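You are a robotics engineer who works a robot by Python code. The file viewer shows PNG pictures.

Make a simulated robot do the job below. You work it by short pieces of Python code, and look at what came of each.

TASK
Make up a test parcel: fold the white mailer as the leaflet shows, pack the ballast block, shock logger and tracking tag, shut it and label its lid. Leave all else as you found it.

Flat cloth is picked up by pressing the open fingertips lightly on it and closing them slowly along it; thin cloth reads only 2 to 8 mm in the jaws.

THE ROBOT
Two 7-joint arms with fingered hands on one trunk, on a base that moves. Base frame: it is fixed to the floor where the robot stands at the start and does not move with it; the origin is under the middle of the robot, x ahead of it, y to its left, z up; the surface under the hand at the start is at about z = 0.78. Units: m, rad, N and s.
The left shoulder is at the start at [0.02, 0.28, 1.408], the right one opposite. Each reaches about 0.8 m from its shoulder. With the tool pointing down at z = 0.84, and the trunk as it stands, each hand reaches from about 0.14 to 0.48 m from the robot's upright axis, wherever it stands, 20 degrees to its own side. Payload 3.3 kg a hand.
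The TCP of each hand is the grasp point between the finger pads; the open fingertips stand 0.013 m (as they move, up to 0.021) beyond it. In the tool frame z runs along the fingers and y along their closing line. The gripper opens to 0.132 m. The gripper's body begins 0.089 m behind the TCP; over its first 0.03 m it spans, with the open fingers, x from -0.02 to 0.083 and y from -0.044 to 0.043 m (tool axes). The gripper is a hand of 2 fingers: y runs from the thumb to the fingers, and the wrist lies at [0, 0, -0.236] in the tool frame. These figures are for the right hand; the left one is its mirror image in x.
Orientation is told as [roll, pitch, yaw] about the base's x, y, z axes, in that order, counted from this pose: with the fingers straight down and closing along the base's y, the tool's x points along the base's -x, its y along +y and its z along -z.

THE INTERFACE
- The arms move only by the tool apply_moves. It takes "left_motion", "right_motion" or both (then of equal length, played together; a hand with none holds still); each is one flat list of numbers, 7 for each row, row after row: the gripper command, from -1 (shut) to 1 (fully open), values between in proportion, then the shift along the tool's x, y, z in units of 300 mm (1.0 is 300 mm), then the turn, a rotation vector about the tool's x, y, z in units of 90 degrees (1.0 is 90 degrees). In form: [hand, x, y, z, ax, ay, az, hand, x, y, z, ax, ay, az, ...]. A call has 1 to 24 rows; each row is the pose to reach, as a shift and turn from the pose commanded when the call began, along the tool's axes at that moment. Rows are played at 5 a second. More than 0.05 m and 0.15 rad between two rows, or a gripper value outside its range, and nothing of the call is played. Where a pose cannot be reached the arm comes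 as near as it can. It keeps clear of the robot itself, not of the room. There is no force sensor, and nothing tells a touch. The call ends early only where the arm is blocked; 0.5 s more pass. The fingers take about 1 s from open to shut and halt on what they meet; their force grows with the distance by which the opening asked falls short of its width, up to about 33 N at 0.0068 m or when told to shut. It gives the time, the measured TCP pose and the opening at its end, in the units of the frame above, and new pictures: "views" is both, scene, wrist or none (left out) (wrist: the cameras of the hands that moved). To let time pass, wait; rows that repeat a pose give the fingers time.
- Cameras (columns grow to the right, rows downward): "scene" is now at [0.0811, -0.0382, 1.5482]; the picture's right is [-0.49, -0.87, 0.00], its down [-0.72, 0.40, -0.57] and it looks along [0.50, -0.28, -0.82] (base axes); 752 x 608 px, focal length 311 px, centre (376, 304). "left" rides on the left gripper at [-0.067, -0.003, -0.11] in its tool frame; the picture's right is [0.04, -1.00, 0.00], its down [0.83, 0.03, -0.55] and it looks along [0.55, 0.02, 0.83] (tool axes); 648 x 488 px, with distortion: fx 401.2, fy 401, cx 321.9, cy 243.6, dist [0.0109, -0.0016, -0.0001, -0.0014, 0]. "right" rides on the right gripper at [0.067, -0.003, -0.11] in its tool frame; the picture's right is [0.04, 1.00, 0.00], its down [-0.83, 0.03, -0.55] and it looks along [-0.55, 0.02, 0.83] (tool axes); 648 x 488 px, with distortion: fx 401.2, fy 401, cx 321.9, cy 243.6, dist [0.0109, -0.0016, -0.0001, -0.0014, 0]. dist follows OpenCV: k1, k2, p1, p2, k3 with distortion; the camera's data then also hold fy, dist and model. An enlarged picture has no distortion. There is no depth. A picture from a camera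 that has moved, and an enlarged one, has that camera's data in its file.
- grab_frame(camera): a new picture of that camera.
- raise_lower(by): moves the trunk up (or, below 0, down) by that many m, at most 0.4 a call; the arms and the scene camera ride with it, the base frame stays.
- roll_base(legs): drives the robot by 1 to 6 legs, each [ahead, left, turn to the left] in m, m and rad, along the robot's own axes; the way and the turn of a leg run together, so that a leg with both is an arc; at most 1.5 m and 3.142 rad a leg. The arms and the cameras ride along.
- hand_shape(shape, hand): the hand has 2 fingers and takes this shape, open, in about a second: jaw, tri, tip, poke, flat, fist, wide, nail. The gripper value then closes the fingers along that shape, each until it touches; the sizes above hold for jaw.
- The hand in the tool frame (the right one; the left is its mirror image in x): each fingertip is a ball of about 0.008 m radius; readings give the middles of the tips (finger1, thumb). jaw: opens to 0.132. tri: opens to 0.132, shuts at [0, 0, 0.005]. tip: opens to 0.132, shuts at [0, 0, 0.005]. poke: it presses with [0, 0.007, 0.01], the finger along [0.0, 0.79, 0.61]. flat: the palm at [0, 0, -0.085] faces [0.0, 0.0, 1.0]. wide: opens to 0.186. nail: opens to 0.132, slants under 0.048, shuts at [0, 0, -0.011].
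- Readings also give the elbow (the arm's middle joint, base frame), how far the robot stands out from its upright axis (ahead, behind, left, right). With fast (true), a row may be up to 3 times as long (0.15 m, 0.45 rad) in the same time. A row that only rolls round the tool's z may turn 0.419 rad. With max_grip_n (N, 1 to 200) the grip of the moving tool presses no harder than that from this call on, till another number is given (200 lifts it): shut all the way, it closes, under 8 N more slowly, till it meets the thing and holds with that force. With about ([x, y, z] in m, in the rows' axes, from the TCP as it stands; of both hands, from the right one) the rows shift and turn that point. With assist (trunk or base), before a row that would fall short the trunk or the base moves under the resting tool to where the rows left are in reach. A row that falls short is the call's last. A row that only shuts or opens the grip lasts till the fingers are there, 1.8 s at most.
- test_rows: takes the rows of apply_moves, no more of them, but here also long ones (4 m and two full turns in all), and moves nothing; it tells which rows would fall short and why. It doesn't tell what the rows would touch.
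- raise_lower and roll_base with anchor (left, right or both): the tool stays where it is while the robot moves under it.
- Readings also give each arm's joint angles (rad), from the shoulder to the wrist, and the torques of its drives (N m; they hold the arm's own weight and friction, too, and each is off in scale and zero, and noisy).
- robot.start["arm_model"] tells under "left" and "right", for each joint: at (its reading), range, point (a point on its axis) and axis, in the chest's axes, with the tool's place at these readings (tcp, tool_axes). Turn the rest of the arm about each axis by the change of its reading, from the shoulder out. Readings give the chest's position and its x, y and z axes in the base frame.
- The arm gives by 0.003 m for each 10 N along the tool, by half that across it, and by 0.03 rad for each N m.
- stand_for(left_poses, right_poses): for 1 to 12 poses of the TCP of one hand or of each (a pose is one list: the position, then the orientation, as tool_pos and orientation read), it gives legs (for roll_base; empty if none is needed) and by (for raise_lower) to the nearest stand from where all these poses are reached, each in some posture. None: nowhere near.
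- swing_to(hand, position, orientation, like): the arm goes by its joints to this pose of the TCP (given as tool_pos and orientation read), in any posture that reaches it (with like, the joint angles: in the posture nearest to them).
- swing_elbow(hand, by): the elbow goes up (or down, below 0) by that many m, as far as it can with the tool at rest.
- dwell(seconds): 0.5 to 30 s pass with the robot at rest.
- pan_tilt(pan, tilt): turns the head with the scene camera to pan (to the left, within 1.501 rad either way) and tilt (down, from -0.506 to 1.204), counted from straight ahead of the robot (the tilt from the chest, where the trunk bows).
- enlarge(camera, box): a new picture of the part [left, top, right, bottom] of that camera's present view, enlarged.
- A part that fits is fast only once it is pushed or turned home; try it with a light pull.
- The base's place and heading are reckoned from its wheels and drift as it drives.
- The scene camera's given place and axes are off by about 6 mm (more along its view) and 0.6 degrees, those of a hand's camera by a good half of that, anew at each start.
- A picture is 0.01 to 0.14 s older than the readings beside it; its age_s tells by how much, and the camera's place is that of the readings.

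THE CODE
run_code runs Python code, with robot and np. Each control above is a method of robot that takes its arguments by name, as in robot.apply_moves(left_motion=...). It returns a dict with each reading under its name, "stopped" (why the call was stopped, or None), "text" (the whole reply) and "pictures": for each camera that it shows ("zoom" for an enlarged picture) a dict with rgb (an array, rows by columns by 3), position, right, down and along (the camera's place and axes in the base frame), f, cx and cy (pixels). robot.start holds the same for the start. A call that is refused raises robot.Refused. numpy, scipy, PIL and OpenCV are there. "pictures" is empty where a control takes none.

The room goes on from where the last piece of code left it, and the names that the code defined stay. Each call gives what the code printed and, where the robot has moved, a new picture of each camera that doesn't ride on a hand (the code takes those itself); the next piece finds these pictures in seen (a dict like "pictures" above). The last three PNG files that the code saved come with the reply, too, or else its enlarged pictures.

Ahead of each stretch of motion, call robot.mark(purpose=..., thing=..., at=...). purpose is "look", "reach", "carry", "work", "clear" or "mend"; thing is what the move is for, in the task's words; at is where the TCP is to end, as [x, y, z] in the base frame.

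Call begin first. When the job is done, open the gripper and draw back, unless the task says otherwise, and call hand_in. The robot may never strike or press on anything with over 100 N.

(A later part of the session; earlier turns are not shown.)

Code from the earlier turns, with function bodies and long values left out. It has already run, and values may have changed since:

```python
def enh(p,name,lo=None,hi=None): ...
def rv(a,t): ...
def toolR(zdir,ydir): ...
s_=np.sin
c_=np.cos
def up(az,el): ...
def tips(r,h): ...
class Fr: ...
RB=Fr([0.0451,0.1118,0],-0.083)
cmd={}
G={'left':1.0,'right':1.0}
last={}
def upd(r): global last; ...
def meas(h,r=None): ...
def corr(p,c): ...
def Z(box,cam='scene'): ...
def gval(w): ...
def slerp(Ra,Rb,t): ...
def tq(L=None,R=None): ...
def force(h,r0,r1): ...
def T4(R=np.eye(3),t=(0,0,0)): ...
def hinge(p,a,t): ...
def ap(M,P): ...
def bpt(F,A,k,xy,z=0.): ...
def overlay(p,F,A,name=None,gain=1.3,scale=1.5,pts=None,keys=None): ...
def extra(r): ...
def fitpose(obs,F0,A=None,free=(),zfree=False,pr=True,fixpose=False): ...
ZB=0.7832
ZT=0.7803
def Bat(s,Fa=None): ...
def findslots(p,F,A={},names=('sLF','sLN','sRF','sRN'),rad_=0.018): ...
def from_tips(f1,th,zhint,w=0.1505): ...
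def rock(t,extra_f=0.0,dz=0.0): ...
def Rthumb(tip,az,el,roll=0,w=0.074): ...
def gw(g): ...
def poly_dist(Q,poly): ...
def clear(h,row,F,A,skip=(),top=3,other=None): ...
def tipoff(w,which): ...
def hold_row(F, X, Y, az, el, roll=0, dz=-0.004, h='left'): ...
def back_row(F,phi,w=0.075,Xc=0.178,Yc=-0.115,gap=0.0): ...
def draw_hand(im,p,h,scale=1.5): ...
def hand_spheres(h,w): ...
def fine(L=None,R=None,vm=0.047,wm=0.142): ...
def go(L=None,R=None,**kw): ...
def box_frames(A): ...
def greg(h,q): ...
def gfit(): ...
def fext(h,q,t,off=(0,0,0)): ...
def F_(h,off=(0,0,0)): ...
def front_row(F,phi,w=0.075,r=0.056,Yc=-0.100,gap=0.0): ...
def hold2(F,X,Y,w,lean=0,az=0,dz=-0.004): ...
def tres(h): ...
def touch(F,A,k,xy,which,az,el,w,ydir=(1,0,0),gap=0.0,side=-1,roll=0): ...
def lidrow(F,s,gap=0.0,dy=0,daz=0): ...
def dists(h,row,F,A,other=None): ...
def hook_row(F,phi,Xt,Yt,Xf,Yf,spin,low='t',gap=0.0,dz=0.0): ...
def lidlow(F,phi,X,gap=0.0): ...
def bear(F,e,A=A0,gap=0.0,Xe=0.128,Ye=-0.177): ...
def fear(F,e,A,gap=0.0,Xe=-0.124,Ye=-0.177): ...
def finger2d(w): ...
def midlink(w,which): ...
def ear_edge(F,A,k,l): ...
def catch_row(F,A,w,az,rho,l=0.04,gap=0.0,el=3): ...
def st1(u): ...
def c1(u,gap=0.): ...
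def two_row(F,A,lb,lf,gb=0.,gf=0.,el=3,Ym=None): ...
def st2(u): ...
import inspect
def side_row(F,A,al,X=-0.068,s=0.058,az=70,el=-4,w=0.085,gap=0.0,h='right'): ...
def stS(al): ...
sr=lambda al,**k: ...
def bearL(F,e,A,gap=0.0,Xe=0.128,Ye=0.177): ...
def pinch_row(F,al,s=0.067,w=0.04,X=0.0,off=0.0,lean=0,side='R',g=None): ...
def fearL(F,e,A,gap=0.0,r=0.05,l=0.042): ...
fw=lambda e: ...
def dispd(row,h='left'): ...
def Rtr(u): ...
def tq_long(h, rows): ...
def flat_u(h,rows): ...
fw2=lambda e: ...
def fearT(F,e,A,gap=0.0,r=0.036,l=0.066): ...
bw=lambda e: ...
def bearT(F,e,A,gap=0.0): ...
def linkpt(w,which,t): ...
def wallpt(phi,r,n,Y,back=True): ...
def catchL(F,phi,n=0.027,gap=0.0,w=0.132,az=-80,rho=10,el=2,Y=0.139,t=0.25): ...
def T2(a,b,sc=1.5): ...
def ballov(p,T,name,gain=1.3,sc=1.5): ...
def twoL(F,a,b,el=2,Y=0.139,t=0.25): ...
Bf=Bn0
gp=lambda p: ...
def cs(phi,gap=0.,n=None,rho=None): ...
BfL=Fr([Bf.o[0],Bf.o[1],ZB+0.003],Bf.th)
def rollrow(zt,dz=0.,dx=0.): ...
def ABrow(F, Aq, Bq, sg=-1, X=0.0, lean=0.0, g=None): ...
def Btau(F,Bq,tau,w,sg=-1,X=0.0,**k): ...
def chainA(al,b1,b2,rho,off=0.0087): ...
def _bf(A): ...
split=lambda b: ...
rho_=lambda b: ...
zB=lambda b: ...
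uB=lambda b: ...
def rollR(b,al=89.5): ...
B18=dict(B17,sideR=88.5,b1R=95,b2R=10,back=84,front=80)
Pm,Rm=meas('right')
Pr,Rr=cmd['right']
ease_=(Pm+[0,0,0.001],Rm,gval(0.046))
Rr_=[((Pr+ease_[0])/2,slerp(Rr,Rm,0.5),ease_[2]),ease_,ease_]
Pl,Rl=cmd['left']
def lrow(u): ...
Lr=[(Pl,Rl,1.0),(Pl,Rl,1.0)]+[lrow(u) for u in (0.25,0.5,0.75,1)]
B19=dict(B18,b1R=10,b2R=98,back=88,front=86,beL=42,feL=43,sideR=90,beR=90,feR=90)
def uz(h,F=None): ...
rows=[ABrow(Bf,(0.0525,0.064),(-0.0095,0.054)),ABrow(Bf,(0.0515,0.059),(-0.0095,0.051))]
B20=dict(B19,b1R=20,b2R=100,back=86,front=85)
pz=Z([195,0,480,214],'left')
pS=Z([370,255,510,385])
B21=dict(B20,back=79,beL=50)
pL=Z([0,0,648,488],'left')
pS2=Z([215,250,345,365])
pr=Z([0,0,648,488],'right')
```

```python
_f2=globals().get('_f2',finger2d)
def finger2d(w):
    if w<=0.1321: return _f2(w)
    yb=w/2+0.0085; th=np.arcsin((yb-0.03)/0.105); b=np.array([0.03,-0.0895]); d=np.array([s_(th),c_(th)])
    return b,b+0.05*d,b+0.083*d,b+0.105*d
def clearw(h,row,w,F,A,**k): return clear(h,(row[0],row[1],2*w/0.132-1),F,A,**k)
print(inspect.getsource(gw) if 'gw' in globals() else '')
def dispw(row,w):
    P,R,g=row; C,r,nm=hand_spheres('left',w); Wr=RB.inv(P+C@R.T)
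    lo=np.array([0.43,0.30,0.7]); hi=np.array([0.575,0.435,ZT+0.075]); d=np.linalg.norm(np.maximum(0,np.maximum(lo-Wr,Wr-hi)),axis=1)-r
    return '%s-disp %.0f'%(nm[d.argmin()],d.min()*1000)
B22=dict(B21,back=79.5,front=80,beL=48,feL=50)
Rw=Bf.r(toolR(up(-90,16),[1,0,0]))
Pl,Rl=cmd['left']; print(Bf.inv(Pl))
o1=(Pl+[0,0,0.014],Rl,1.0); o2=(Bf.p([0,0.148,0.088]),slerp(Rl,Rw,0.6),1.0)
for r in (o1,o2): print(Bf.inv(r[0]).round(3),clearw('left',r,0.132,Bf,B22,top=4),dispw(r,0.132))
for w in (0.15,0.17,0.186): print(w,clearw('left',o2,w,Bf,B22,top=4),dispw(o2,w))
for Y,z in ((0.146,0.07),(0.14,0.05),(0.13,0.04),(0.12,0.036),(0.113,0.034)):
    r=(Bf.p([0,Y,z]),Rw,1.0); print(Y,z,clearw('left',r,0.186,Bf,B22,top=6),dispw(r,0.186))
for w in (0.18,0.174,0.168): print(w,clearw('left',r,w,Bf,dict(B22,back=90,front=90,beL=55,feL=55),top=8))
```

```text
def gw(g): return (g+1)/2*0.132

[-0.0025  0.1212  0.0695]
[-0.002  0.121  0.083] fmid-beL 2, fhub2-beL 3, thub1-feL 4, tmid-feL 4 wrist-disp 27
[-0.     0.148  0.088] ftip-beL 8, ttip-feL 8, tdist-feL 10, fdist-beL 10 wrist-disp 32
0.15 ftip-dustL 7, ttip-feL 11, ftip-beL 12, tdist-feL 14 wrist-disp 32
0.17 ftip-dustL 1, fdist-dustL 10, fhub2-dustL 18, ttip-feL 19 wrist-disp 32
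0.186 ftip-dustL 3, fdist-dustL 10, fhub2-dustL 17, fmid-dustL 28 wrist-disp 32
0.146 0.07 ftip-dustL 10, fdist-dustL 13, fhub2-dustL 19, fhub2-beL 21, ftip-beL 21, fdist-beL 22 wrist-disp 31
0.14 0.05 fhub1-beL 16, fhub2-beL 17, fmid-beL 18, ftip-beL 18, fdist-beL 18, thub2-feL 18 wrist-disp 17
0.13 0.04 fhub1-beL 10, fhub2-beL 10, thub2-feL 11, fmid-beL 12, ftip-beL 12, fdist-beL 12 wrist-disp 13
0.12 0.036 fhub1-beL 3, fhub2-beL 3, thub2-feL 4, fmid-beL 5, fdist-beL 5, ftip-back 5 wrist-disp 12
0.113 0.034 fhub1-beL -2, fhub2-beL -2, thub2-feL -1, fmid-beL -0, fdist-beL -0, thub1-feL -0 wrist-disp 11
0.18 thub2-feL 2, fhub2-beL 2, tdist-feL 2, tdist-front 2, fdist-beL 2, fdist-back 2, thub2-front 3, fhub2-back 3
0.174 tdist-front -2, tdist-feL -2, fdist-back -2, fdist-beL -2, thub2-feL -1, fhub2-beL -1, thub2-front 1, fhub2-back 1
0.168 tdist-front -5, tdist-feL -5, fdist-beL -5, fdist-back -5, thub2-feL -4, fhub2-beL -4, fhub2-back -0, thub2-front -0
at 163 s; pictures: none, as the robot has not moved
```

```python
o2=(Bf.p([0,0.156,0.086]),slerp(Rl,Rw,0.7),1.0)
rows=[(Pl+[0,0,0.006],Rl,1.0),(Pl+Bf.R@[0,0.004,0.015],Rl,1.0),(Bf.p([-0.001,0.142,0.088]),slerp(Rl,Rw,0.35),1.0),o2]
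robot.mark(purpose='reach',thing='front and back walls of the white mailer',at=[float(x) for x in Bf.p([0,0.117,0.038])])
r=go(rows)
r=upd(robot.hand_shape(shape='wide',hand='left')); print(r['stopped'],r['left_width'],r['left_fingertips'])
rows=[(Bf.p([0,0.152,0.072]),Rw,1.0),(Bf.p([0,0.143,0.052]),Rw,1.0),(Bf.p([0,0.132,0.042]),Rw,1.0),(Bf.p([0,0.126,0.039]),Rw,1.0)]
r=go(rows); print(F_('left'),F_('right')); print(uz('right'),Bf.inv(tips(last,'left')))
pL=Z([0,0,648,488],'left'); overlay(pL,BfL,B22,'l.png',gain=1.6)
pS2=Z([215,250,345,385]); overlay(pS2,Bf,B22,'z.png')
pS=Z([200,130,560,420]); overlay(pS,Bf,B22,'s.png')
```

```text
left RB [0.3522 0.1554 0.8691] err mm [ 0.6 -0.3 -0.8] rot [-0.004  0.006  0.002] w 0.1318 
   q [0.923, 0.838, -1.585, 1.293, -0.41, 1.018, 2.1] tau [10.72, 2.51, 4.1, 1.43, 0.57, 0.84, 0.03] tips [[0.0004, 0.0736, 0.0049], [-0.0009, -0.0746, 0.005]]
t 164.1 chest [0.0544, 0.1114, 1.2301]
None 0.1859 [[0.0003, 0.1019, -0.0119], [-0.0004, -0.1005, -0.0148]]
left RB [0.3467 0.1262 0.8225] err mm [-1.4  0.3 -0.4] rot [-0.002  0.002  0.003] w 0.1859 
   q [0.899, 0.703, -1.632, 1.185, -0.41, 0.948, 2.046] tau [10.53, 2.64, 4.32, 1.88, 0.58, 0.69, 0.07] tips [[-0.0004, 0.102, -0.0126], [-0.0003, -0.1023, -0.015]]
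t 166.3 chest [0.0544, 0.1111, 1.2302]
[-0.1  0.   1.2] [ 0.3  0.8 -7.8]
[[ 0.0517  0.0598]
 [-0.0065  0.053 ]] [[ 0.1005  0.1384  0.0423]
 [-0.1038  0.1401  0.0431]]
at 166 s; pictures: scene, l.png, z.png, s.png
```

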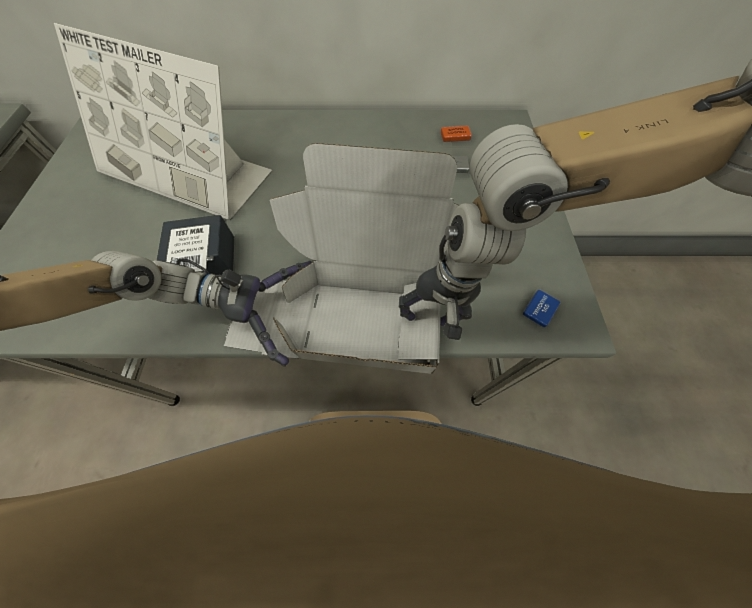

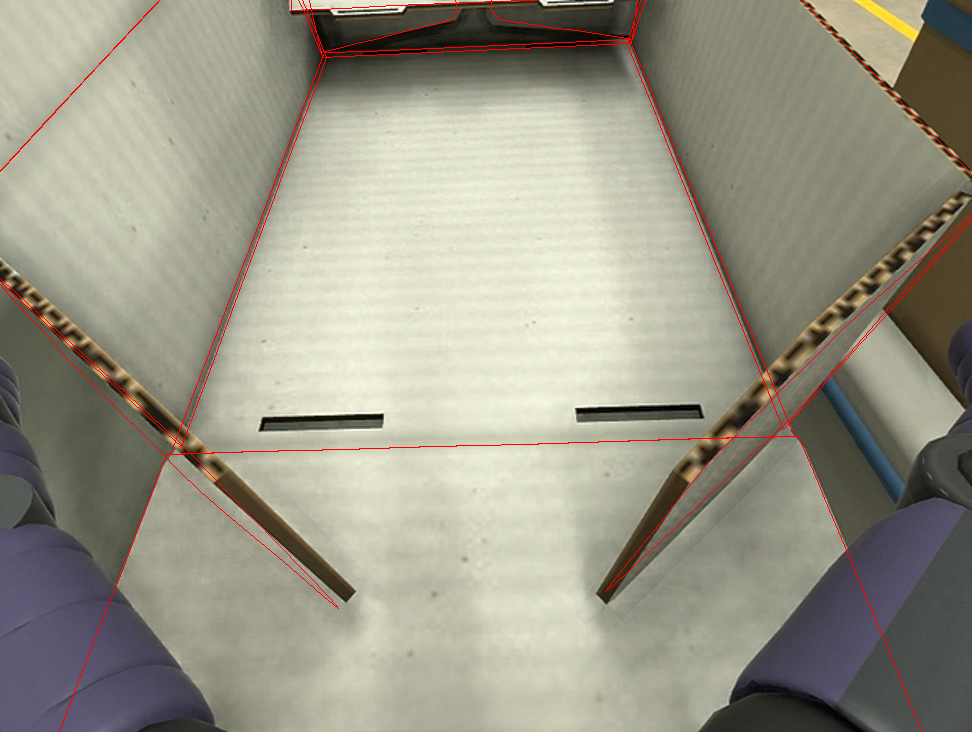

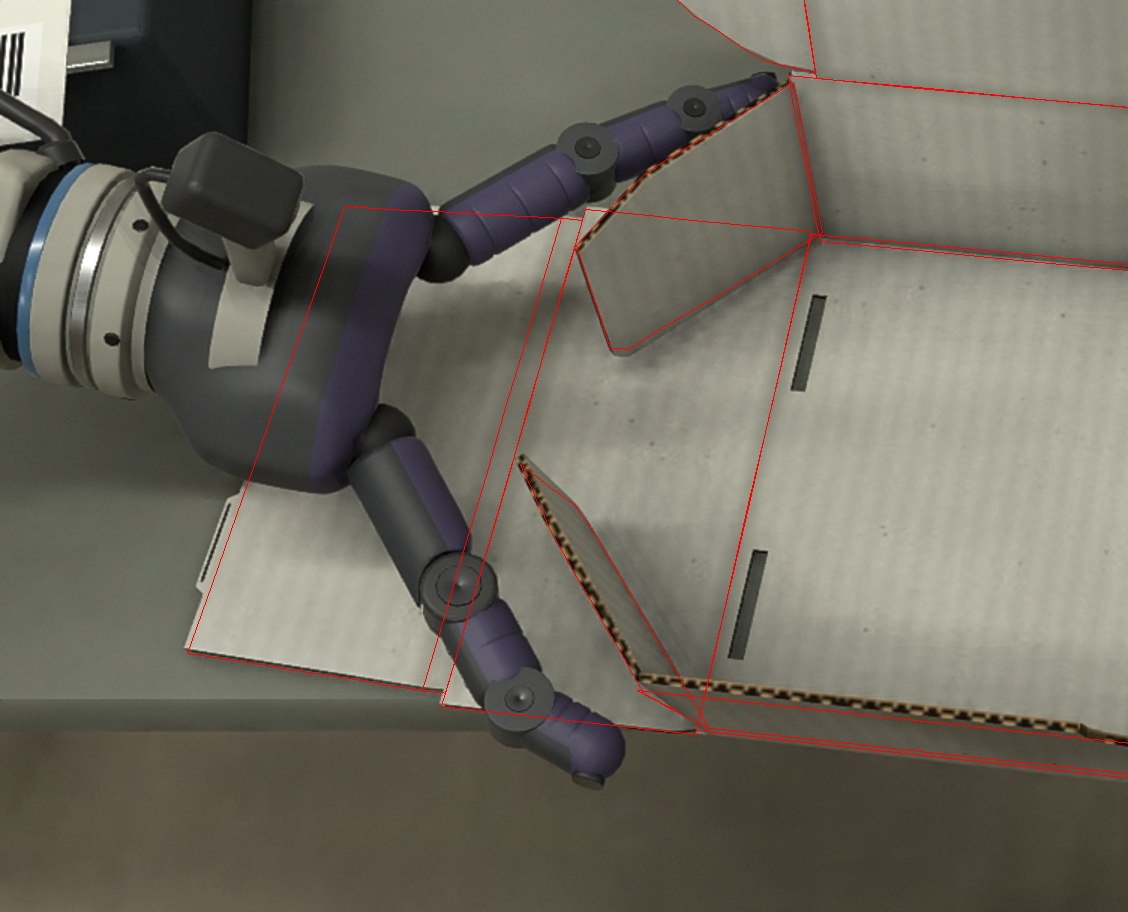

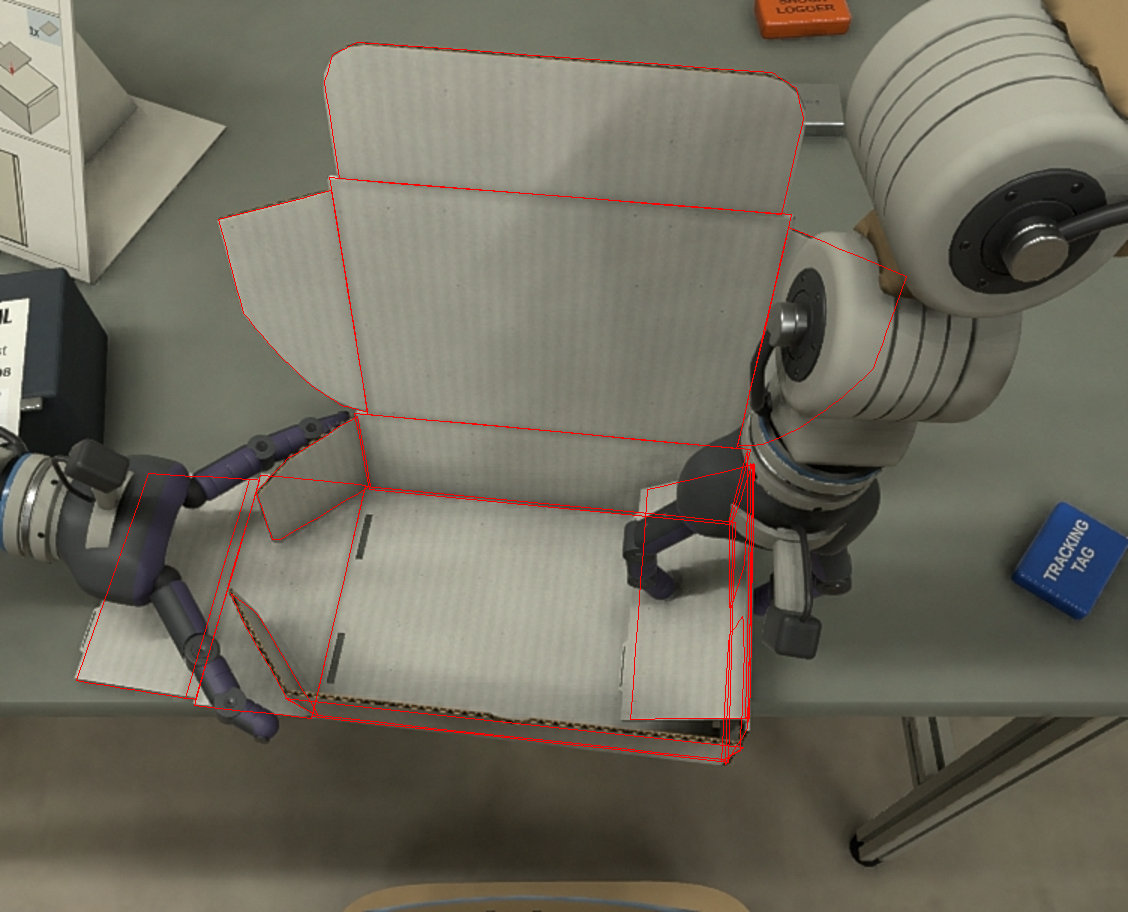

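```python
gW=lambda w:2*w/0.186-1
Pw=Bf.p([0.0015,0.1155,0.038])
rows=[((cmd['left'][0]+Pw)/2,Rw,1.0),(Pw,Rw,1.0),(Pw,Rw,gW(0.16))]
robot.mark(purpose='work',thing='front and back walls of the white mailer',at=[float(x) for x in Pw])
r=go(rows,max_grip_n=10); print(F_('left'),F_('right')); print(uz('right'),Bf.inv(tips(last,'left')))
B23=dict(B22,back=90,front=90,beL=52,feL=52)
pL=Z([0,0,648,488],'left'); overlay(pL,BfL,B23,'l.png',gain=1.6)
pS=Z([200,130,560,420]); overlay(pS,Bf,B23,'s.png')
```

```text
left RB [0.3494 0.116  0.8216] err mm [ 1.   0.7 -0.3] rot [-0.    -0.     0.009] w 0.1683 
   q [0.89, 0.689, -1.616, 1.194, -0.407, 0.918, 2.054] tau [9.71, 1.0, 3.03, 2.37, 0.29, 0.55, 0.02] tips [[0.0005, 0.0896, -0.0046], [0.0, -0.0917, -0.0061]]
t 168.1 chest [0.0544, 0.1115, 1.2302]
[-1.5 -2.5 -1. ] [ 0.4  1.8 -8.3]
[[ 0.0516  0.0598]
 [-0.0066  0.053 ]] [[ 0.0919  0.1216  0.0385]
 [-0.0894  0.1213  0.0394]]
at 168 s; pictures: scene, l.png, s.png
```

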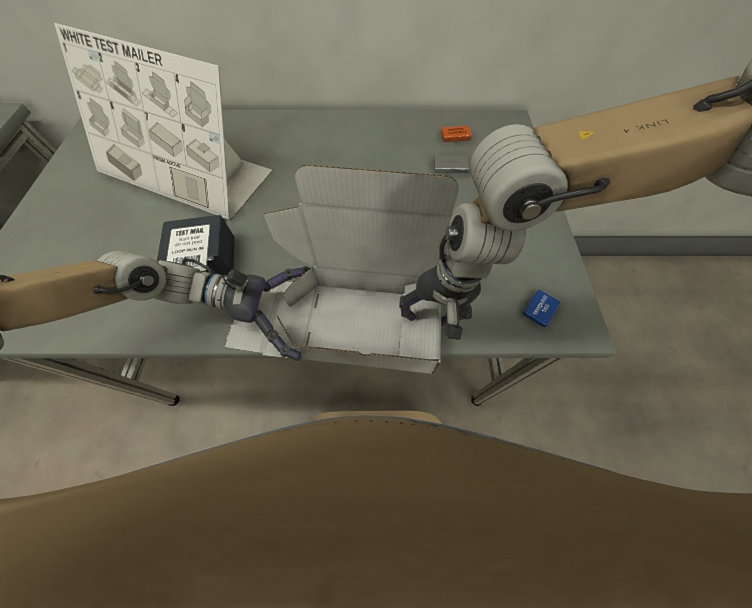

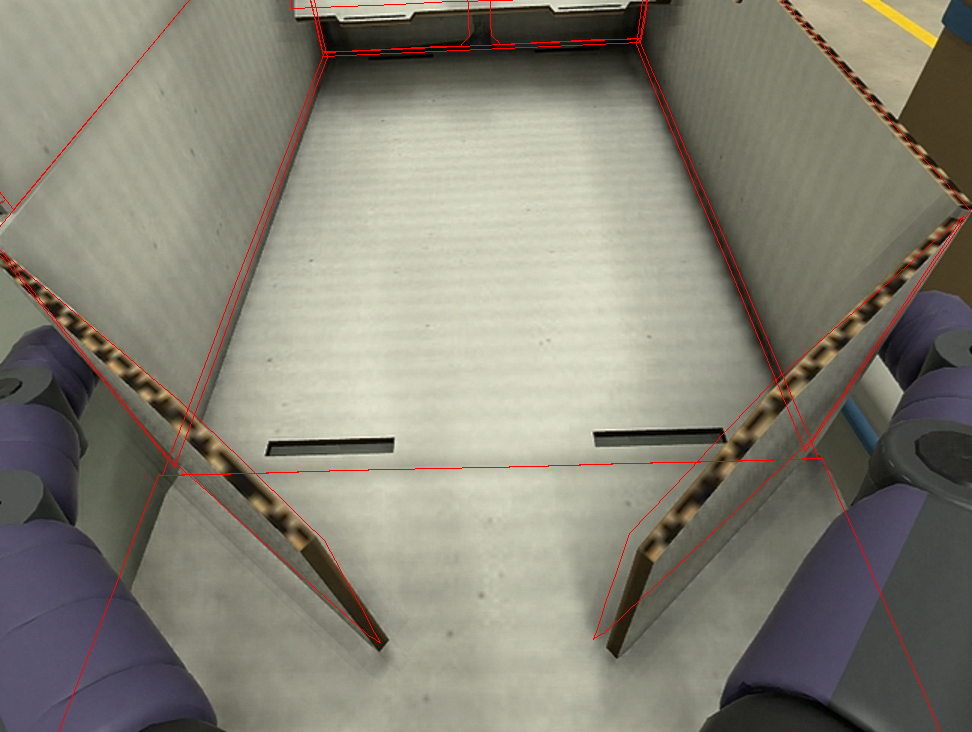

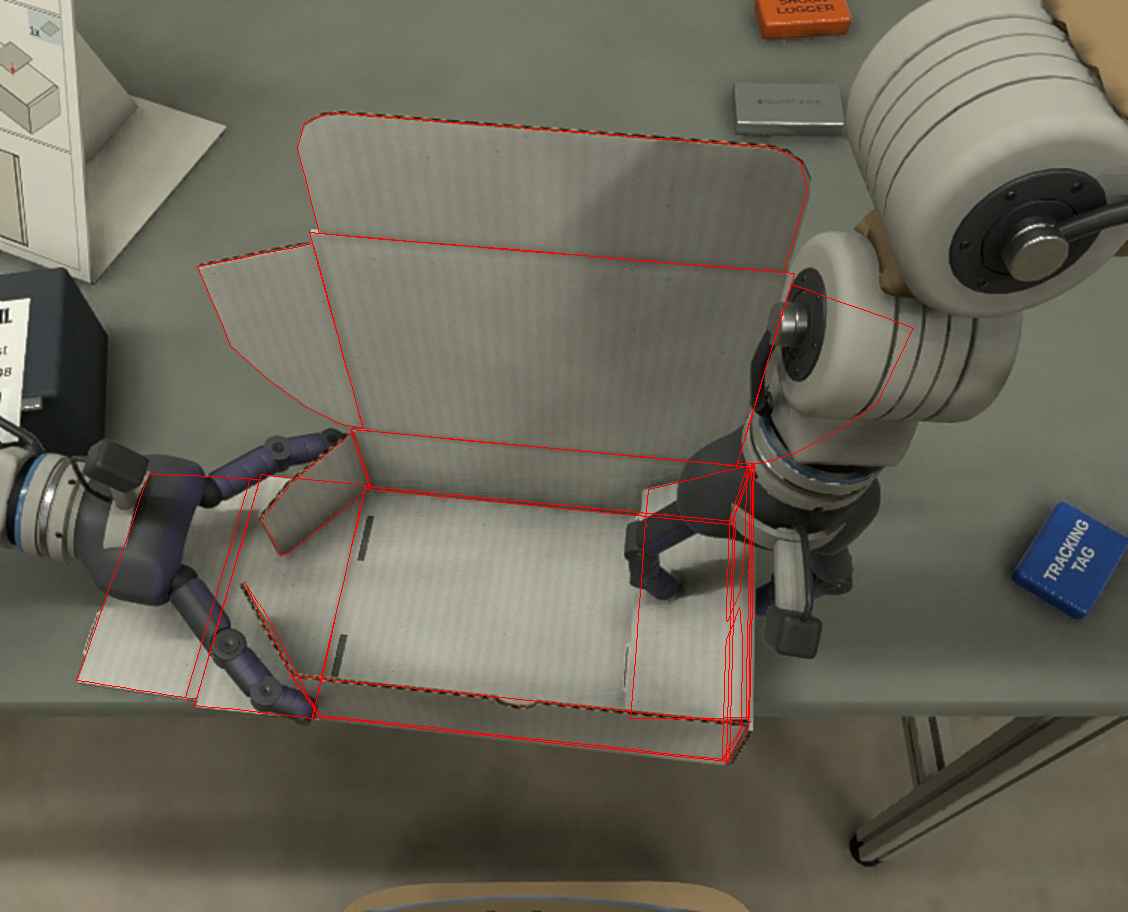

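```python
Bf=Fr(Bf.p([0,-0.002,0]),Bf.th); BfL=Fr([Bf.o[0],Bf.o[1],ZB+0.003],Bf.th)
print(uz('right'))
pts=[((0.0515,0.0535),(-0.0085,0.048)),((0.046,0.0455),(-0.0085,0.043)),((0.040,0.0395),(-0.0085,0.039)),((0.035,0.036),(-0.0085,0.036))]
rows=[ABrow(Bf,a,b) for a,b in pts]; print([round(gw(r[2]),4) for r in rows])
robot.mark(purpose='work',thing='right inner wall of the white mailer',at=[float(x) for x in rows[-1][0]])
r=go(R=rows,max_grip_n=10); print(F_('left'),F_('right')); print(uz('right'),Bf.inv(tips(last,'left')))
B24=dict(B23,b1R=54,b2R=100,sideR=90)
pL=Z([150,0,500,263],'left'); overlay(pL,BfL,B24,'l.png',gain=2.0)
pS=Z([370,255,510,385]); overlay(pS,Bf,B24,'s.png')
pr=Z([0,0,648,488],'right'); overlay(pr,Bf,B24,'r.png')
```

```text
[[ 0.0536  0.0598]
 [-0.0046  0.053 ]]
[0.0433, 0.0376, 0.0315, 0.0265]
right RB [ 0.3204 -0.1123  0.826 ] err mm [0.2 1.4 1.1] rot [-0.002  0.002 -0.005] w 0.0269 
   q [1.559, 0.14, -1.974, 1.784, -1.18, -0.115, 1.751] tau [8.52, -1.57, 3.49, -0.15, 1.05, -0.18, -0.05] tips [[-0.0004, 0.0129, 0.002], [-0.0001, -0.0206, 0.0029]]
t 169.8 chest [0.0539, 0.1111, 1.2324]
[-0.1 -3.8 -1.6] [  0.8   3.3 -10.6]
[[ 0.0276  0.0401]
 [-0.0059  0.0392]] [[ 0.0878  0.1224  0.0376]
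 [-0.0891  0.1242  0.0392]]
at 170 s; pictures: scene, l.png, s.png, r.png
```

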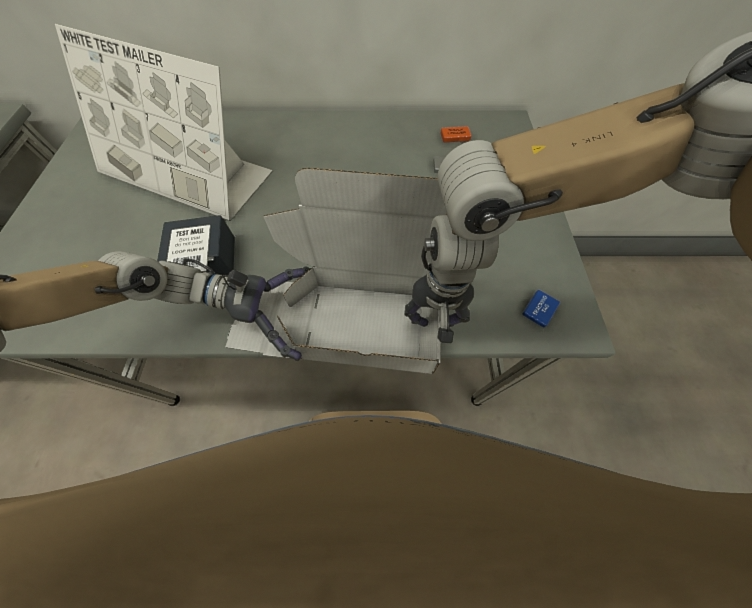

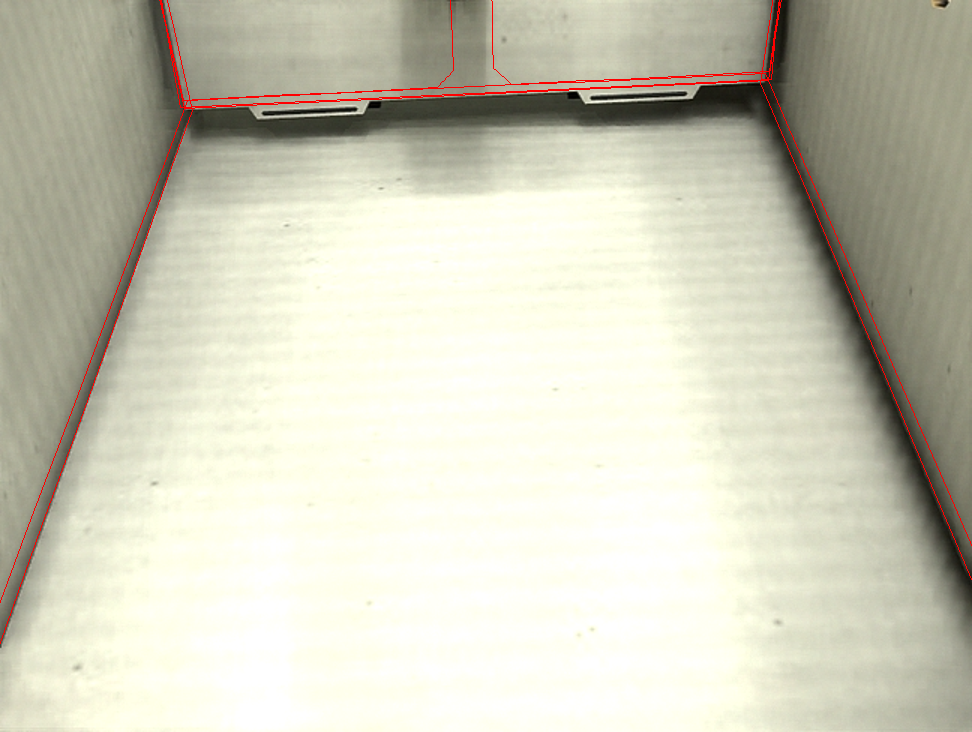

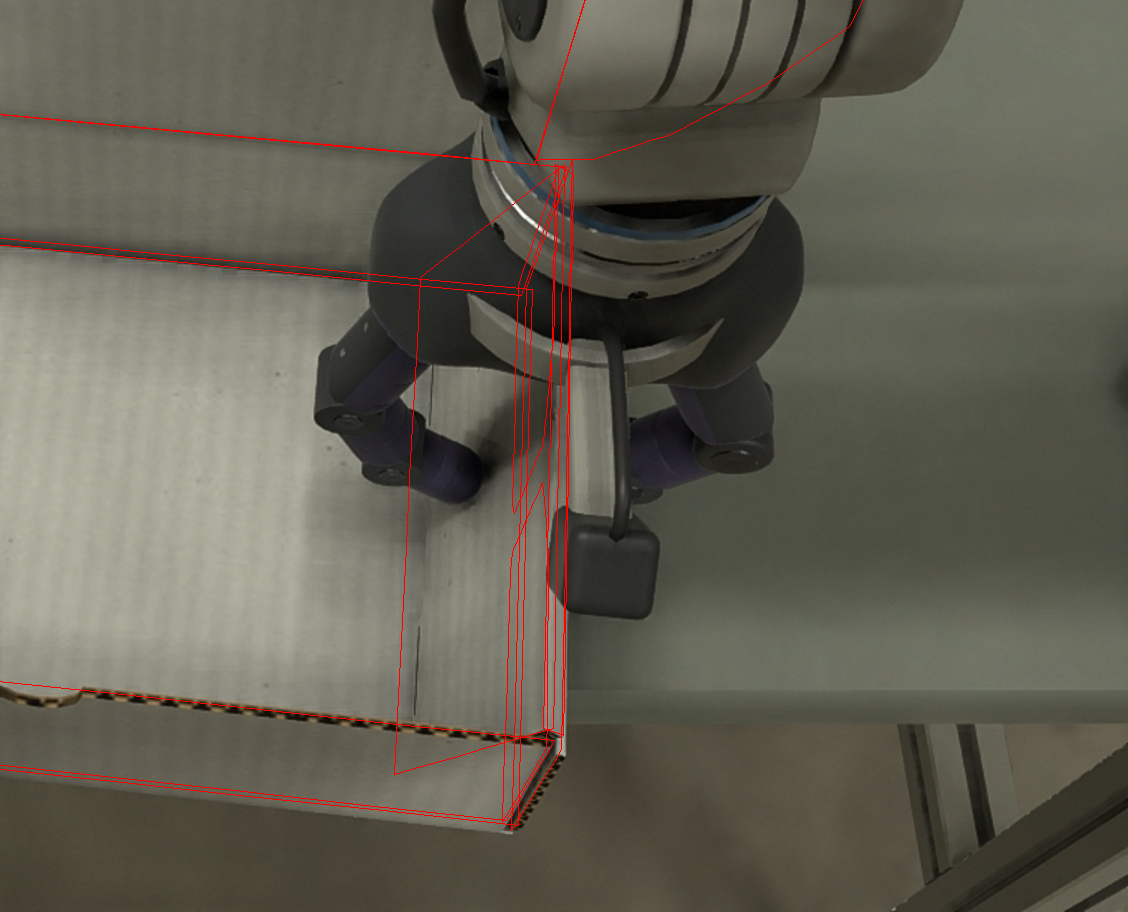

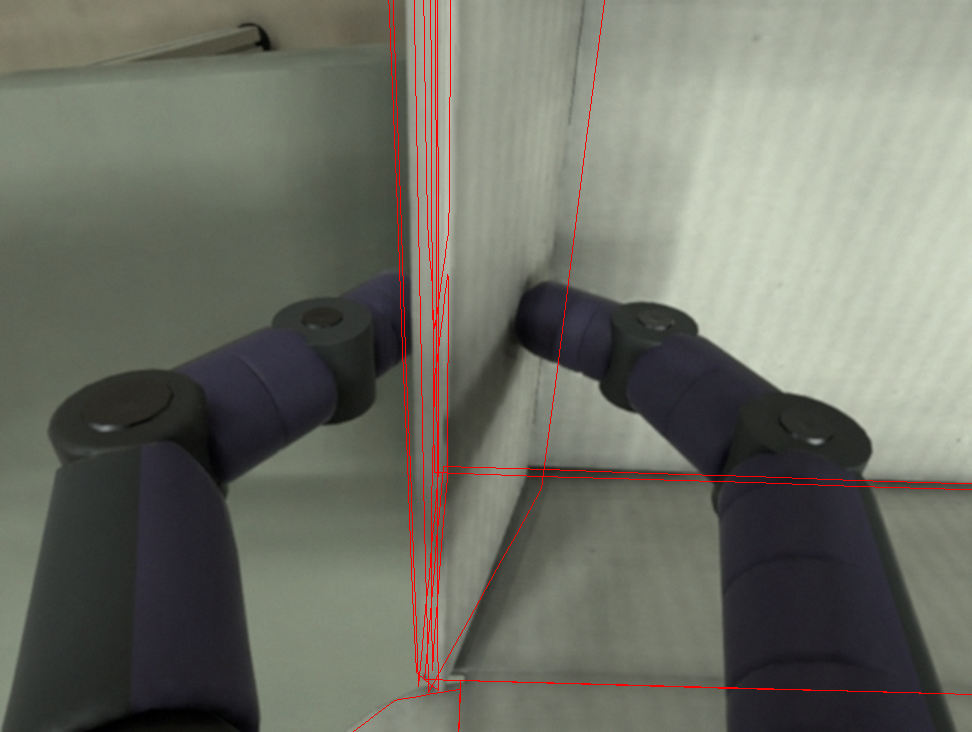

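```python
pts=[((0.027,0.034),(-0.0085,0.035)),((0.020,0.033),(-0.0085,0.034))]
rows=[ABrow(Bf,a,b) for a,b in pts]+[ABrow(Bf,(0.0155,0.033),(-0.0075,0.0335),g=-1)]
robot.mark(purpose='work',thing='right inner wall of the white mailer',at=[float(x) for x in rows[-1][0]])
r=go(R=rows+[rows[-1]],max_grip_n=18); print(F_('left'),F_('right')); print(uz('right'),Bf.inv(tips(last,'left')))
print([l for l in r['text'].split('\n') if ':' not in l or 'lick' in l or 'hear' in l or 'ound' in l])
B25=dict(B23,b1R=85,b2R=95,sideR=90)
pL=Z([190,0,460,90],'left'); enh(pL,'l.png')
pS=Z([370,255,510,385]); overlay(pS,Bf,B25,'s.png')
pr=Z([0,0,648,488],'right'); overlay(pr,Bf,B25,'r.png')
```

```text
right RB [ 0.3203 -0.1191  0.8238] err mm [1.1 3.7 1.7] rot [-0.     0.002 -0.002] w 0.0178 
   q [1.555, 0.14, -1.983, 1.784, -1.19, -0.115, 1.751] tau [8.23, 0.27, 2.02, 0.5, -0.22, 0.07, -0.09] tips [[0.0005, 0.0111, 0.0029], [-0.0005, -0.0132, 0.0017]]
t 171.0 chest [0.0541, 0.1116, 1.2324]
[-0.5 -2.7 -1.3] [-0.2 -1.  -9.7]
[[ 0.019   0.0368]
 [-0.0053  0.0385]] [[ 0.0878  0.1223  0.0376]
 [-0.0891  0.1239  0.0392]]
[]
at 171 s; pictures: scene, l.png, s.png, r.png
```

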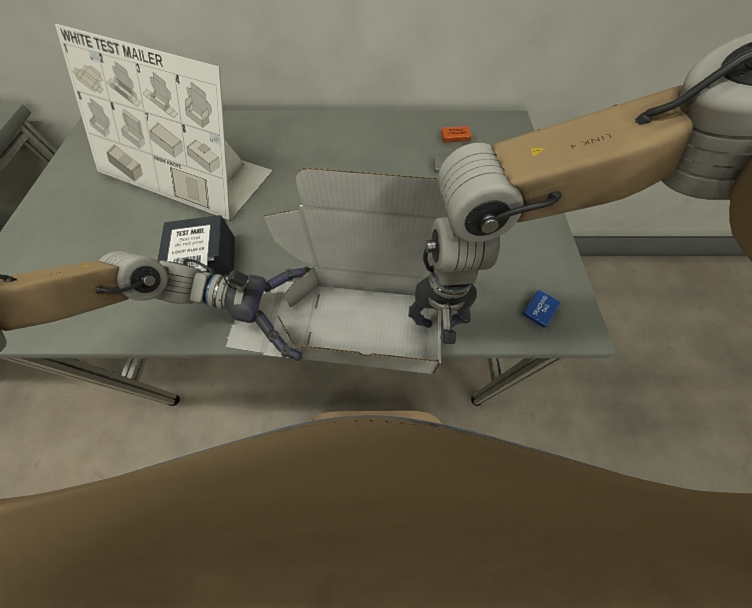

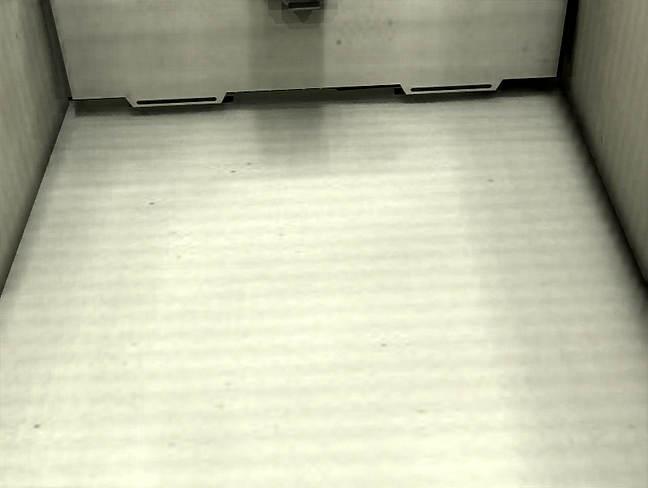

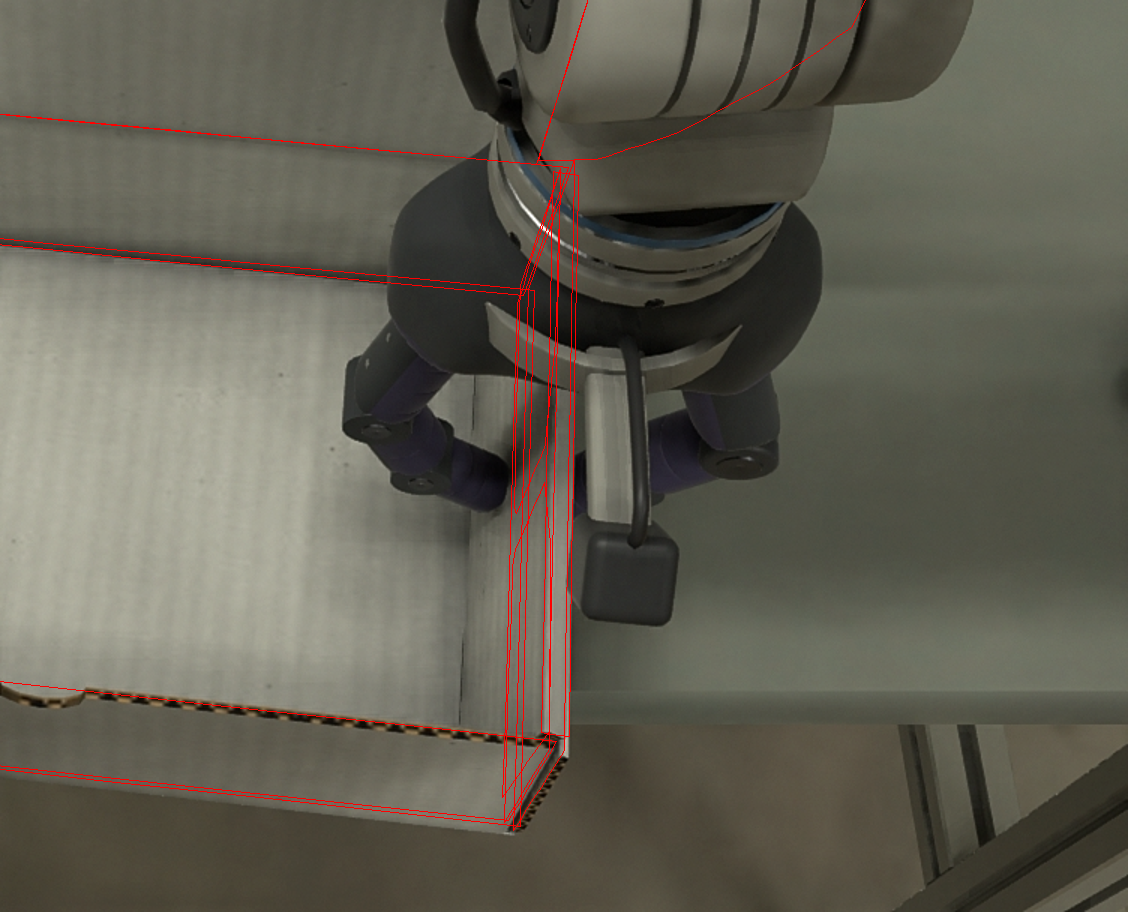

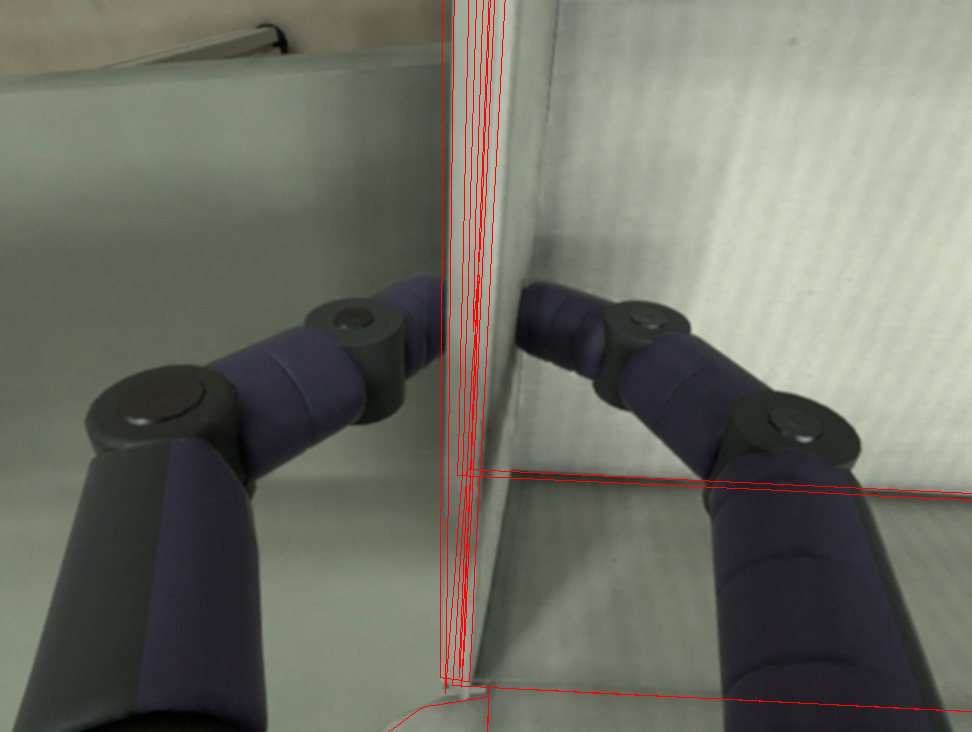

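```python
import inspect
print(meas('right'), meas('left'))
p=robot.grab_frame(camera='left')['pictures']['left']
from PIL import Image
Image.fromarray(p['rgb']).resize((972,732),Image.LANCZOS).save('l.png')
z=Z([190,0,460,120],'left')
p2=robot.grab_frame(camera='right')['pictures']['right']
Image.fromarray(p2['rgb']).resize((972,732),Image.LANCZOS).save('r.png')
Image.fromarray(z['rgb']).save('z.png')
```

```text
(array([ 0.3544, -0.0334,  0.8238]), array([[-0.9799,  0.1996, -0.0064],
       [ 0.1996,  0.9796, -0.0212],
       [ 0.002 , -0.022 , -0.9998]])) (array([0.4017, 0.1991, 0.8214]), array([[ 0.053 ,  0.981 , -0.1867],
       [ 0.2651, -0.194 , -0.9445],
       [-0.9628,  0.0005, -0.2704]]))
at 171 s; pictures: l.png, r.png, z.png
```

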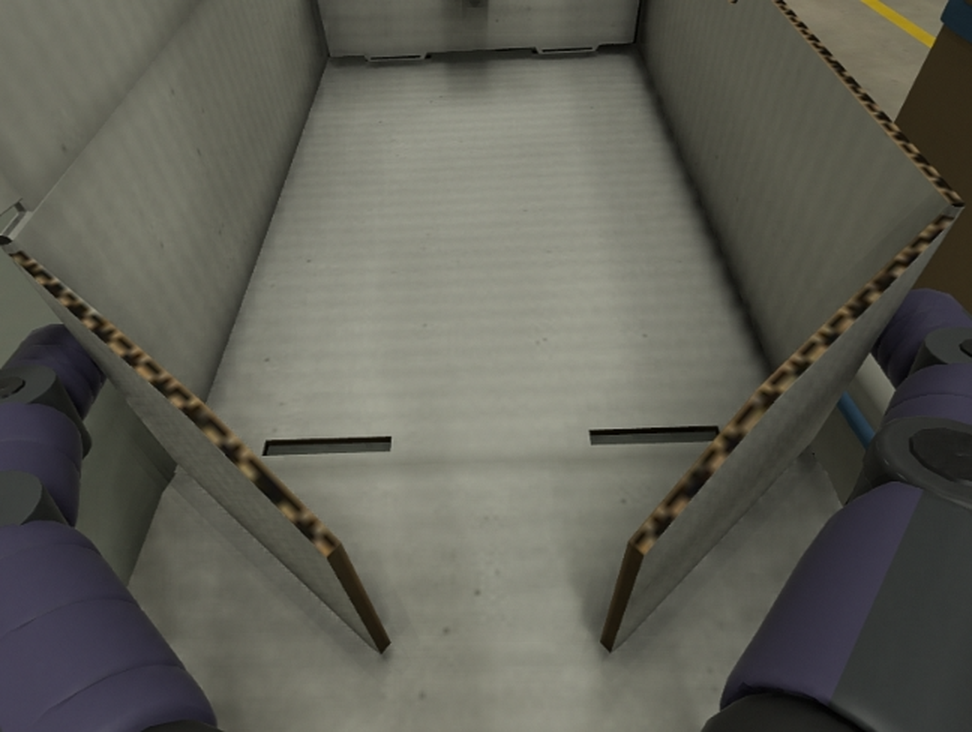

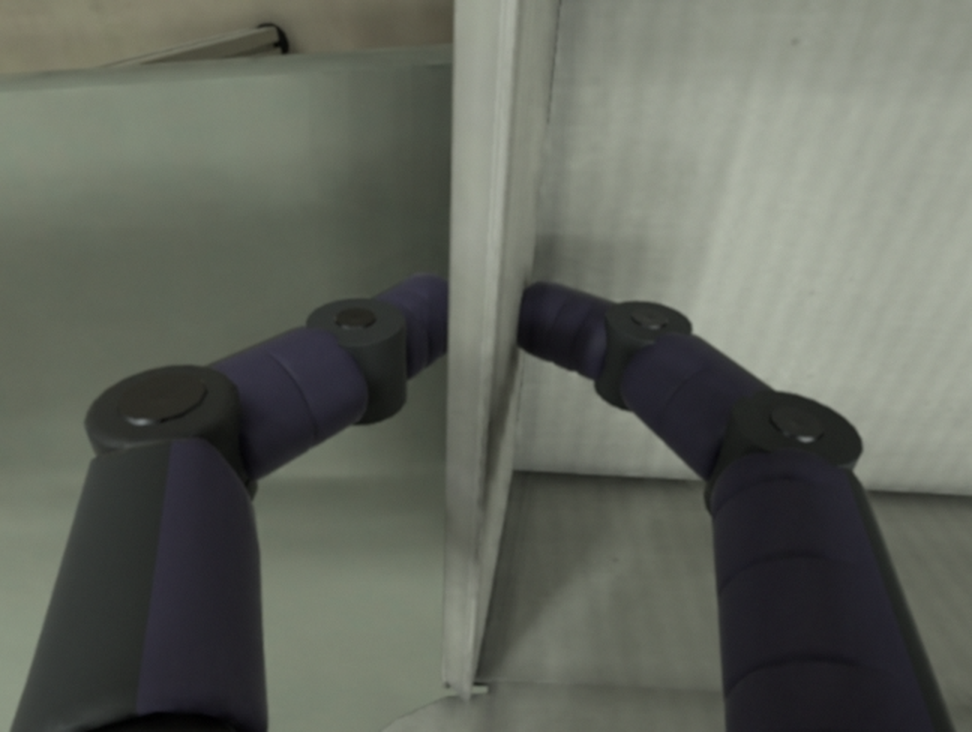

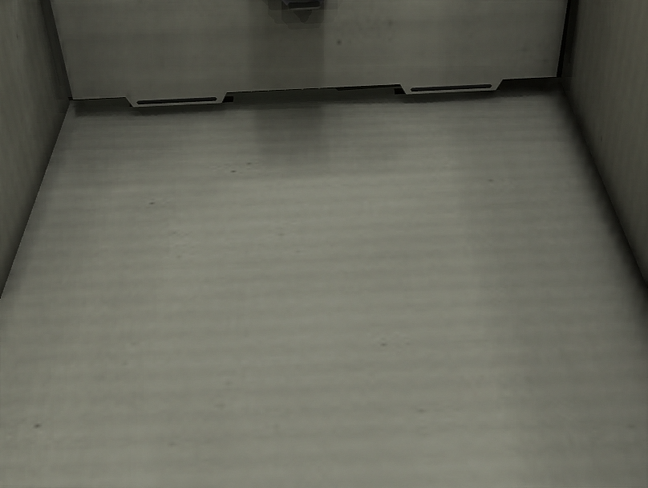

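```python
z=Z([235,15,315,60],'left'); Image.fromarray(enh(z['rgb']) if 0 else z['rgb']).save('z1.png')
z2=Z([340,10,430,55],'left'); Image.fromarray(z2['rgb']).save('z2.png')
print(F_('right'),F_('left'))
print(tips(last,'right'))
print(Bf.__dict__ if hasattr(Bf,'__dict__') else Bf)
print([m for m in dir(Bf) if not m.startswith('_')])
print(cmd['right'],G)
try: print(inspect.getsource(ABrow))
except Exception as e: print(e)
print(B25 if 'B25' in globals() else None)
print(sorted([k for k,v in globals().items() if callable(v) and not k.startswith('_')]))
```

```text
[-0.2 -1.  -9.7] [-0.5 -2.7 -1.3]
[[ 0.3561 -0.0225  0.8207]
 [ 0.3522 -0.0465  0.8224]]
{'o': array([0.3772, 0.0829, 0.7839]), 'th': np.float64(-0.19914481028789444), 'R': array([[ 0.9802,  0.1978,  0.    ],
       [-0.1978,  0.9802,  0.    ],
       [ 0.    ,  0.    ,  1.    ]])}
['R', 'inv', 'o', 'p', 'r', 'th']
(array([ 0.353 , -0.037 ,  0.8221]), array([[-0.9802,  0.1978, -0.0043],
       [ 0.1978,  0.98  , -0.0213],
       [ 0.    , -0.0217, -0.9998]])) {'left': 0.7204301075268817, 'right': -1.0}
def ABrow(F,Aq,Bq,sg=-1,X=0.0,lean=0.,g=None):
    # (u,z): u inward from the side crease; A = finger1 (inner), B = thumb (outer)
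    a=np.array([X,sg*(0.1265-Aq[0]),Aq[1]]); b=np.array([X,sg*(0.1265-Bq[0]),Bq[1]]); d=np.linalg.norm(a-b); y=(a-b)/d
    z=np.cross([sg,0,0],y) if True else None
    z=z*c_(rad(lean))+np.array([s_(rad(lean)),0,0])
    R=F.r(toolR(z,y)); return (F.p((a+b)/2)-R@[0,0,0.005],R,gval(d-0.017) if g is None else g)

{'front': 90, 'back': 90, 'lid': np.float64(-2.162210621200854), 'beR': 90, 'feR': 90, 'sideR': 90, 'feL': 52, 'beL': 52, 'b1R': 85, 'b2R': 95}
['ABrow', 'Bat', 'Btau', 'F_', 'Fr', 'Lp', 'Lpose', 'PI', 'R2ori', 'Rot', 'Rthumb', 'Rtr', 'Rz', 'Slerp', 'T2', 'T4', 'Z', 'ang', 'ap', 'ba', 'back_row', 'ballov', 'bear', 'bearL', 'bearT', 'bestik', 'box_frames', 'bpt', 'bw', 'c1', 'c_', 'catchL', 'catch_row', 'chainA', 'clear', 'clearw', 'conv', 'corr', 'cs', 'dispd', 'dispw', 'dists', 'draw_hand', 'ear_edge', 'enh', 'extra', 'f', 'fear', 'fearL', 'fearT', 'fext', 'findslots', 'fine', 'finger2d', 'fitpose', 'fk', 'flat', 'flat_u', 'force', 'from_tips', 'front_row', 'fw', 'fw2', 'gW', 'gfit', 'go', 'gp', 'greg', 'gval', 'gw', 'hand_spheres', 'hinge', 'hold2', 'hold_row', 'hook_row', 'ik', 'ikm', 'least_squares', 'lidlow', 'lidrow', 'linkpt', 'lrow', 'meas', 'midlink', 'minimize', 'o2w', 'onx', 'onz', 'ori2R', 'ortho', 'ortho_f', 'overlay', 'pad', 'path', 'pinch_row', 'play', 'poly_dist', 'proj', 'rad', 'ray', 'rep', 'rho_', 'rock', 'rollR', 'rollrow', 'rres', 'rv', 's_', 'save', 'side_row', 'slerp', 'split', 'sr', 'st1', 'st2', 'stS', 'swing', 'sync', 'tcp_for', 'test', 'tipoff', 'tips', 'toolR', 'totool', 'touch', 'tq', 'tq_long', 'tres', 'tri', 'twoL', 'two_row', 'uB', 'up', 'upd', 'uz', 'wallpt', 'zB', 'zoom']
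at 171 s; pictures: z1.png, z2.png
```

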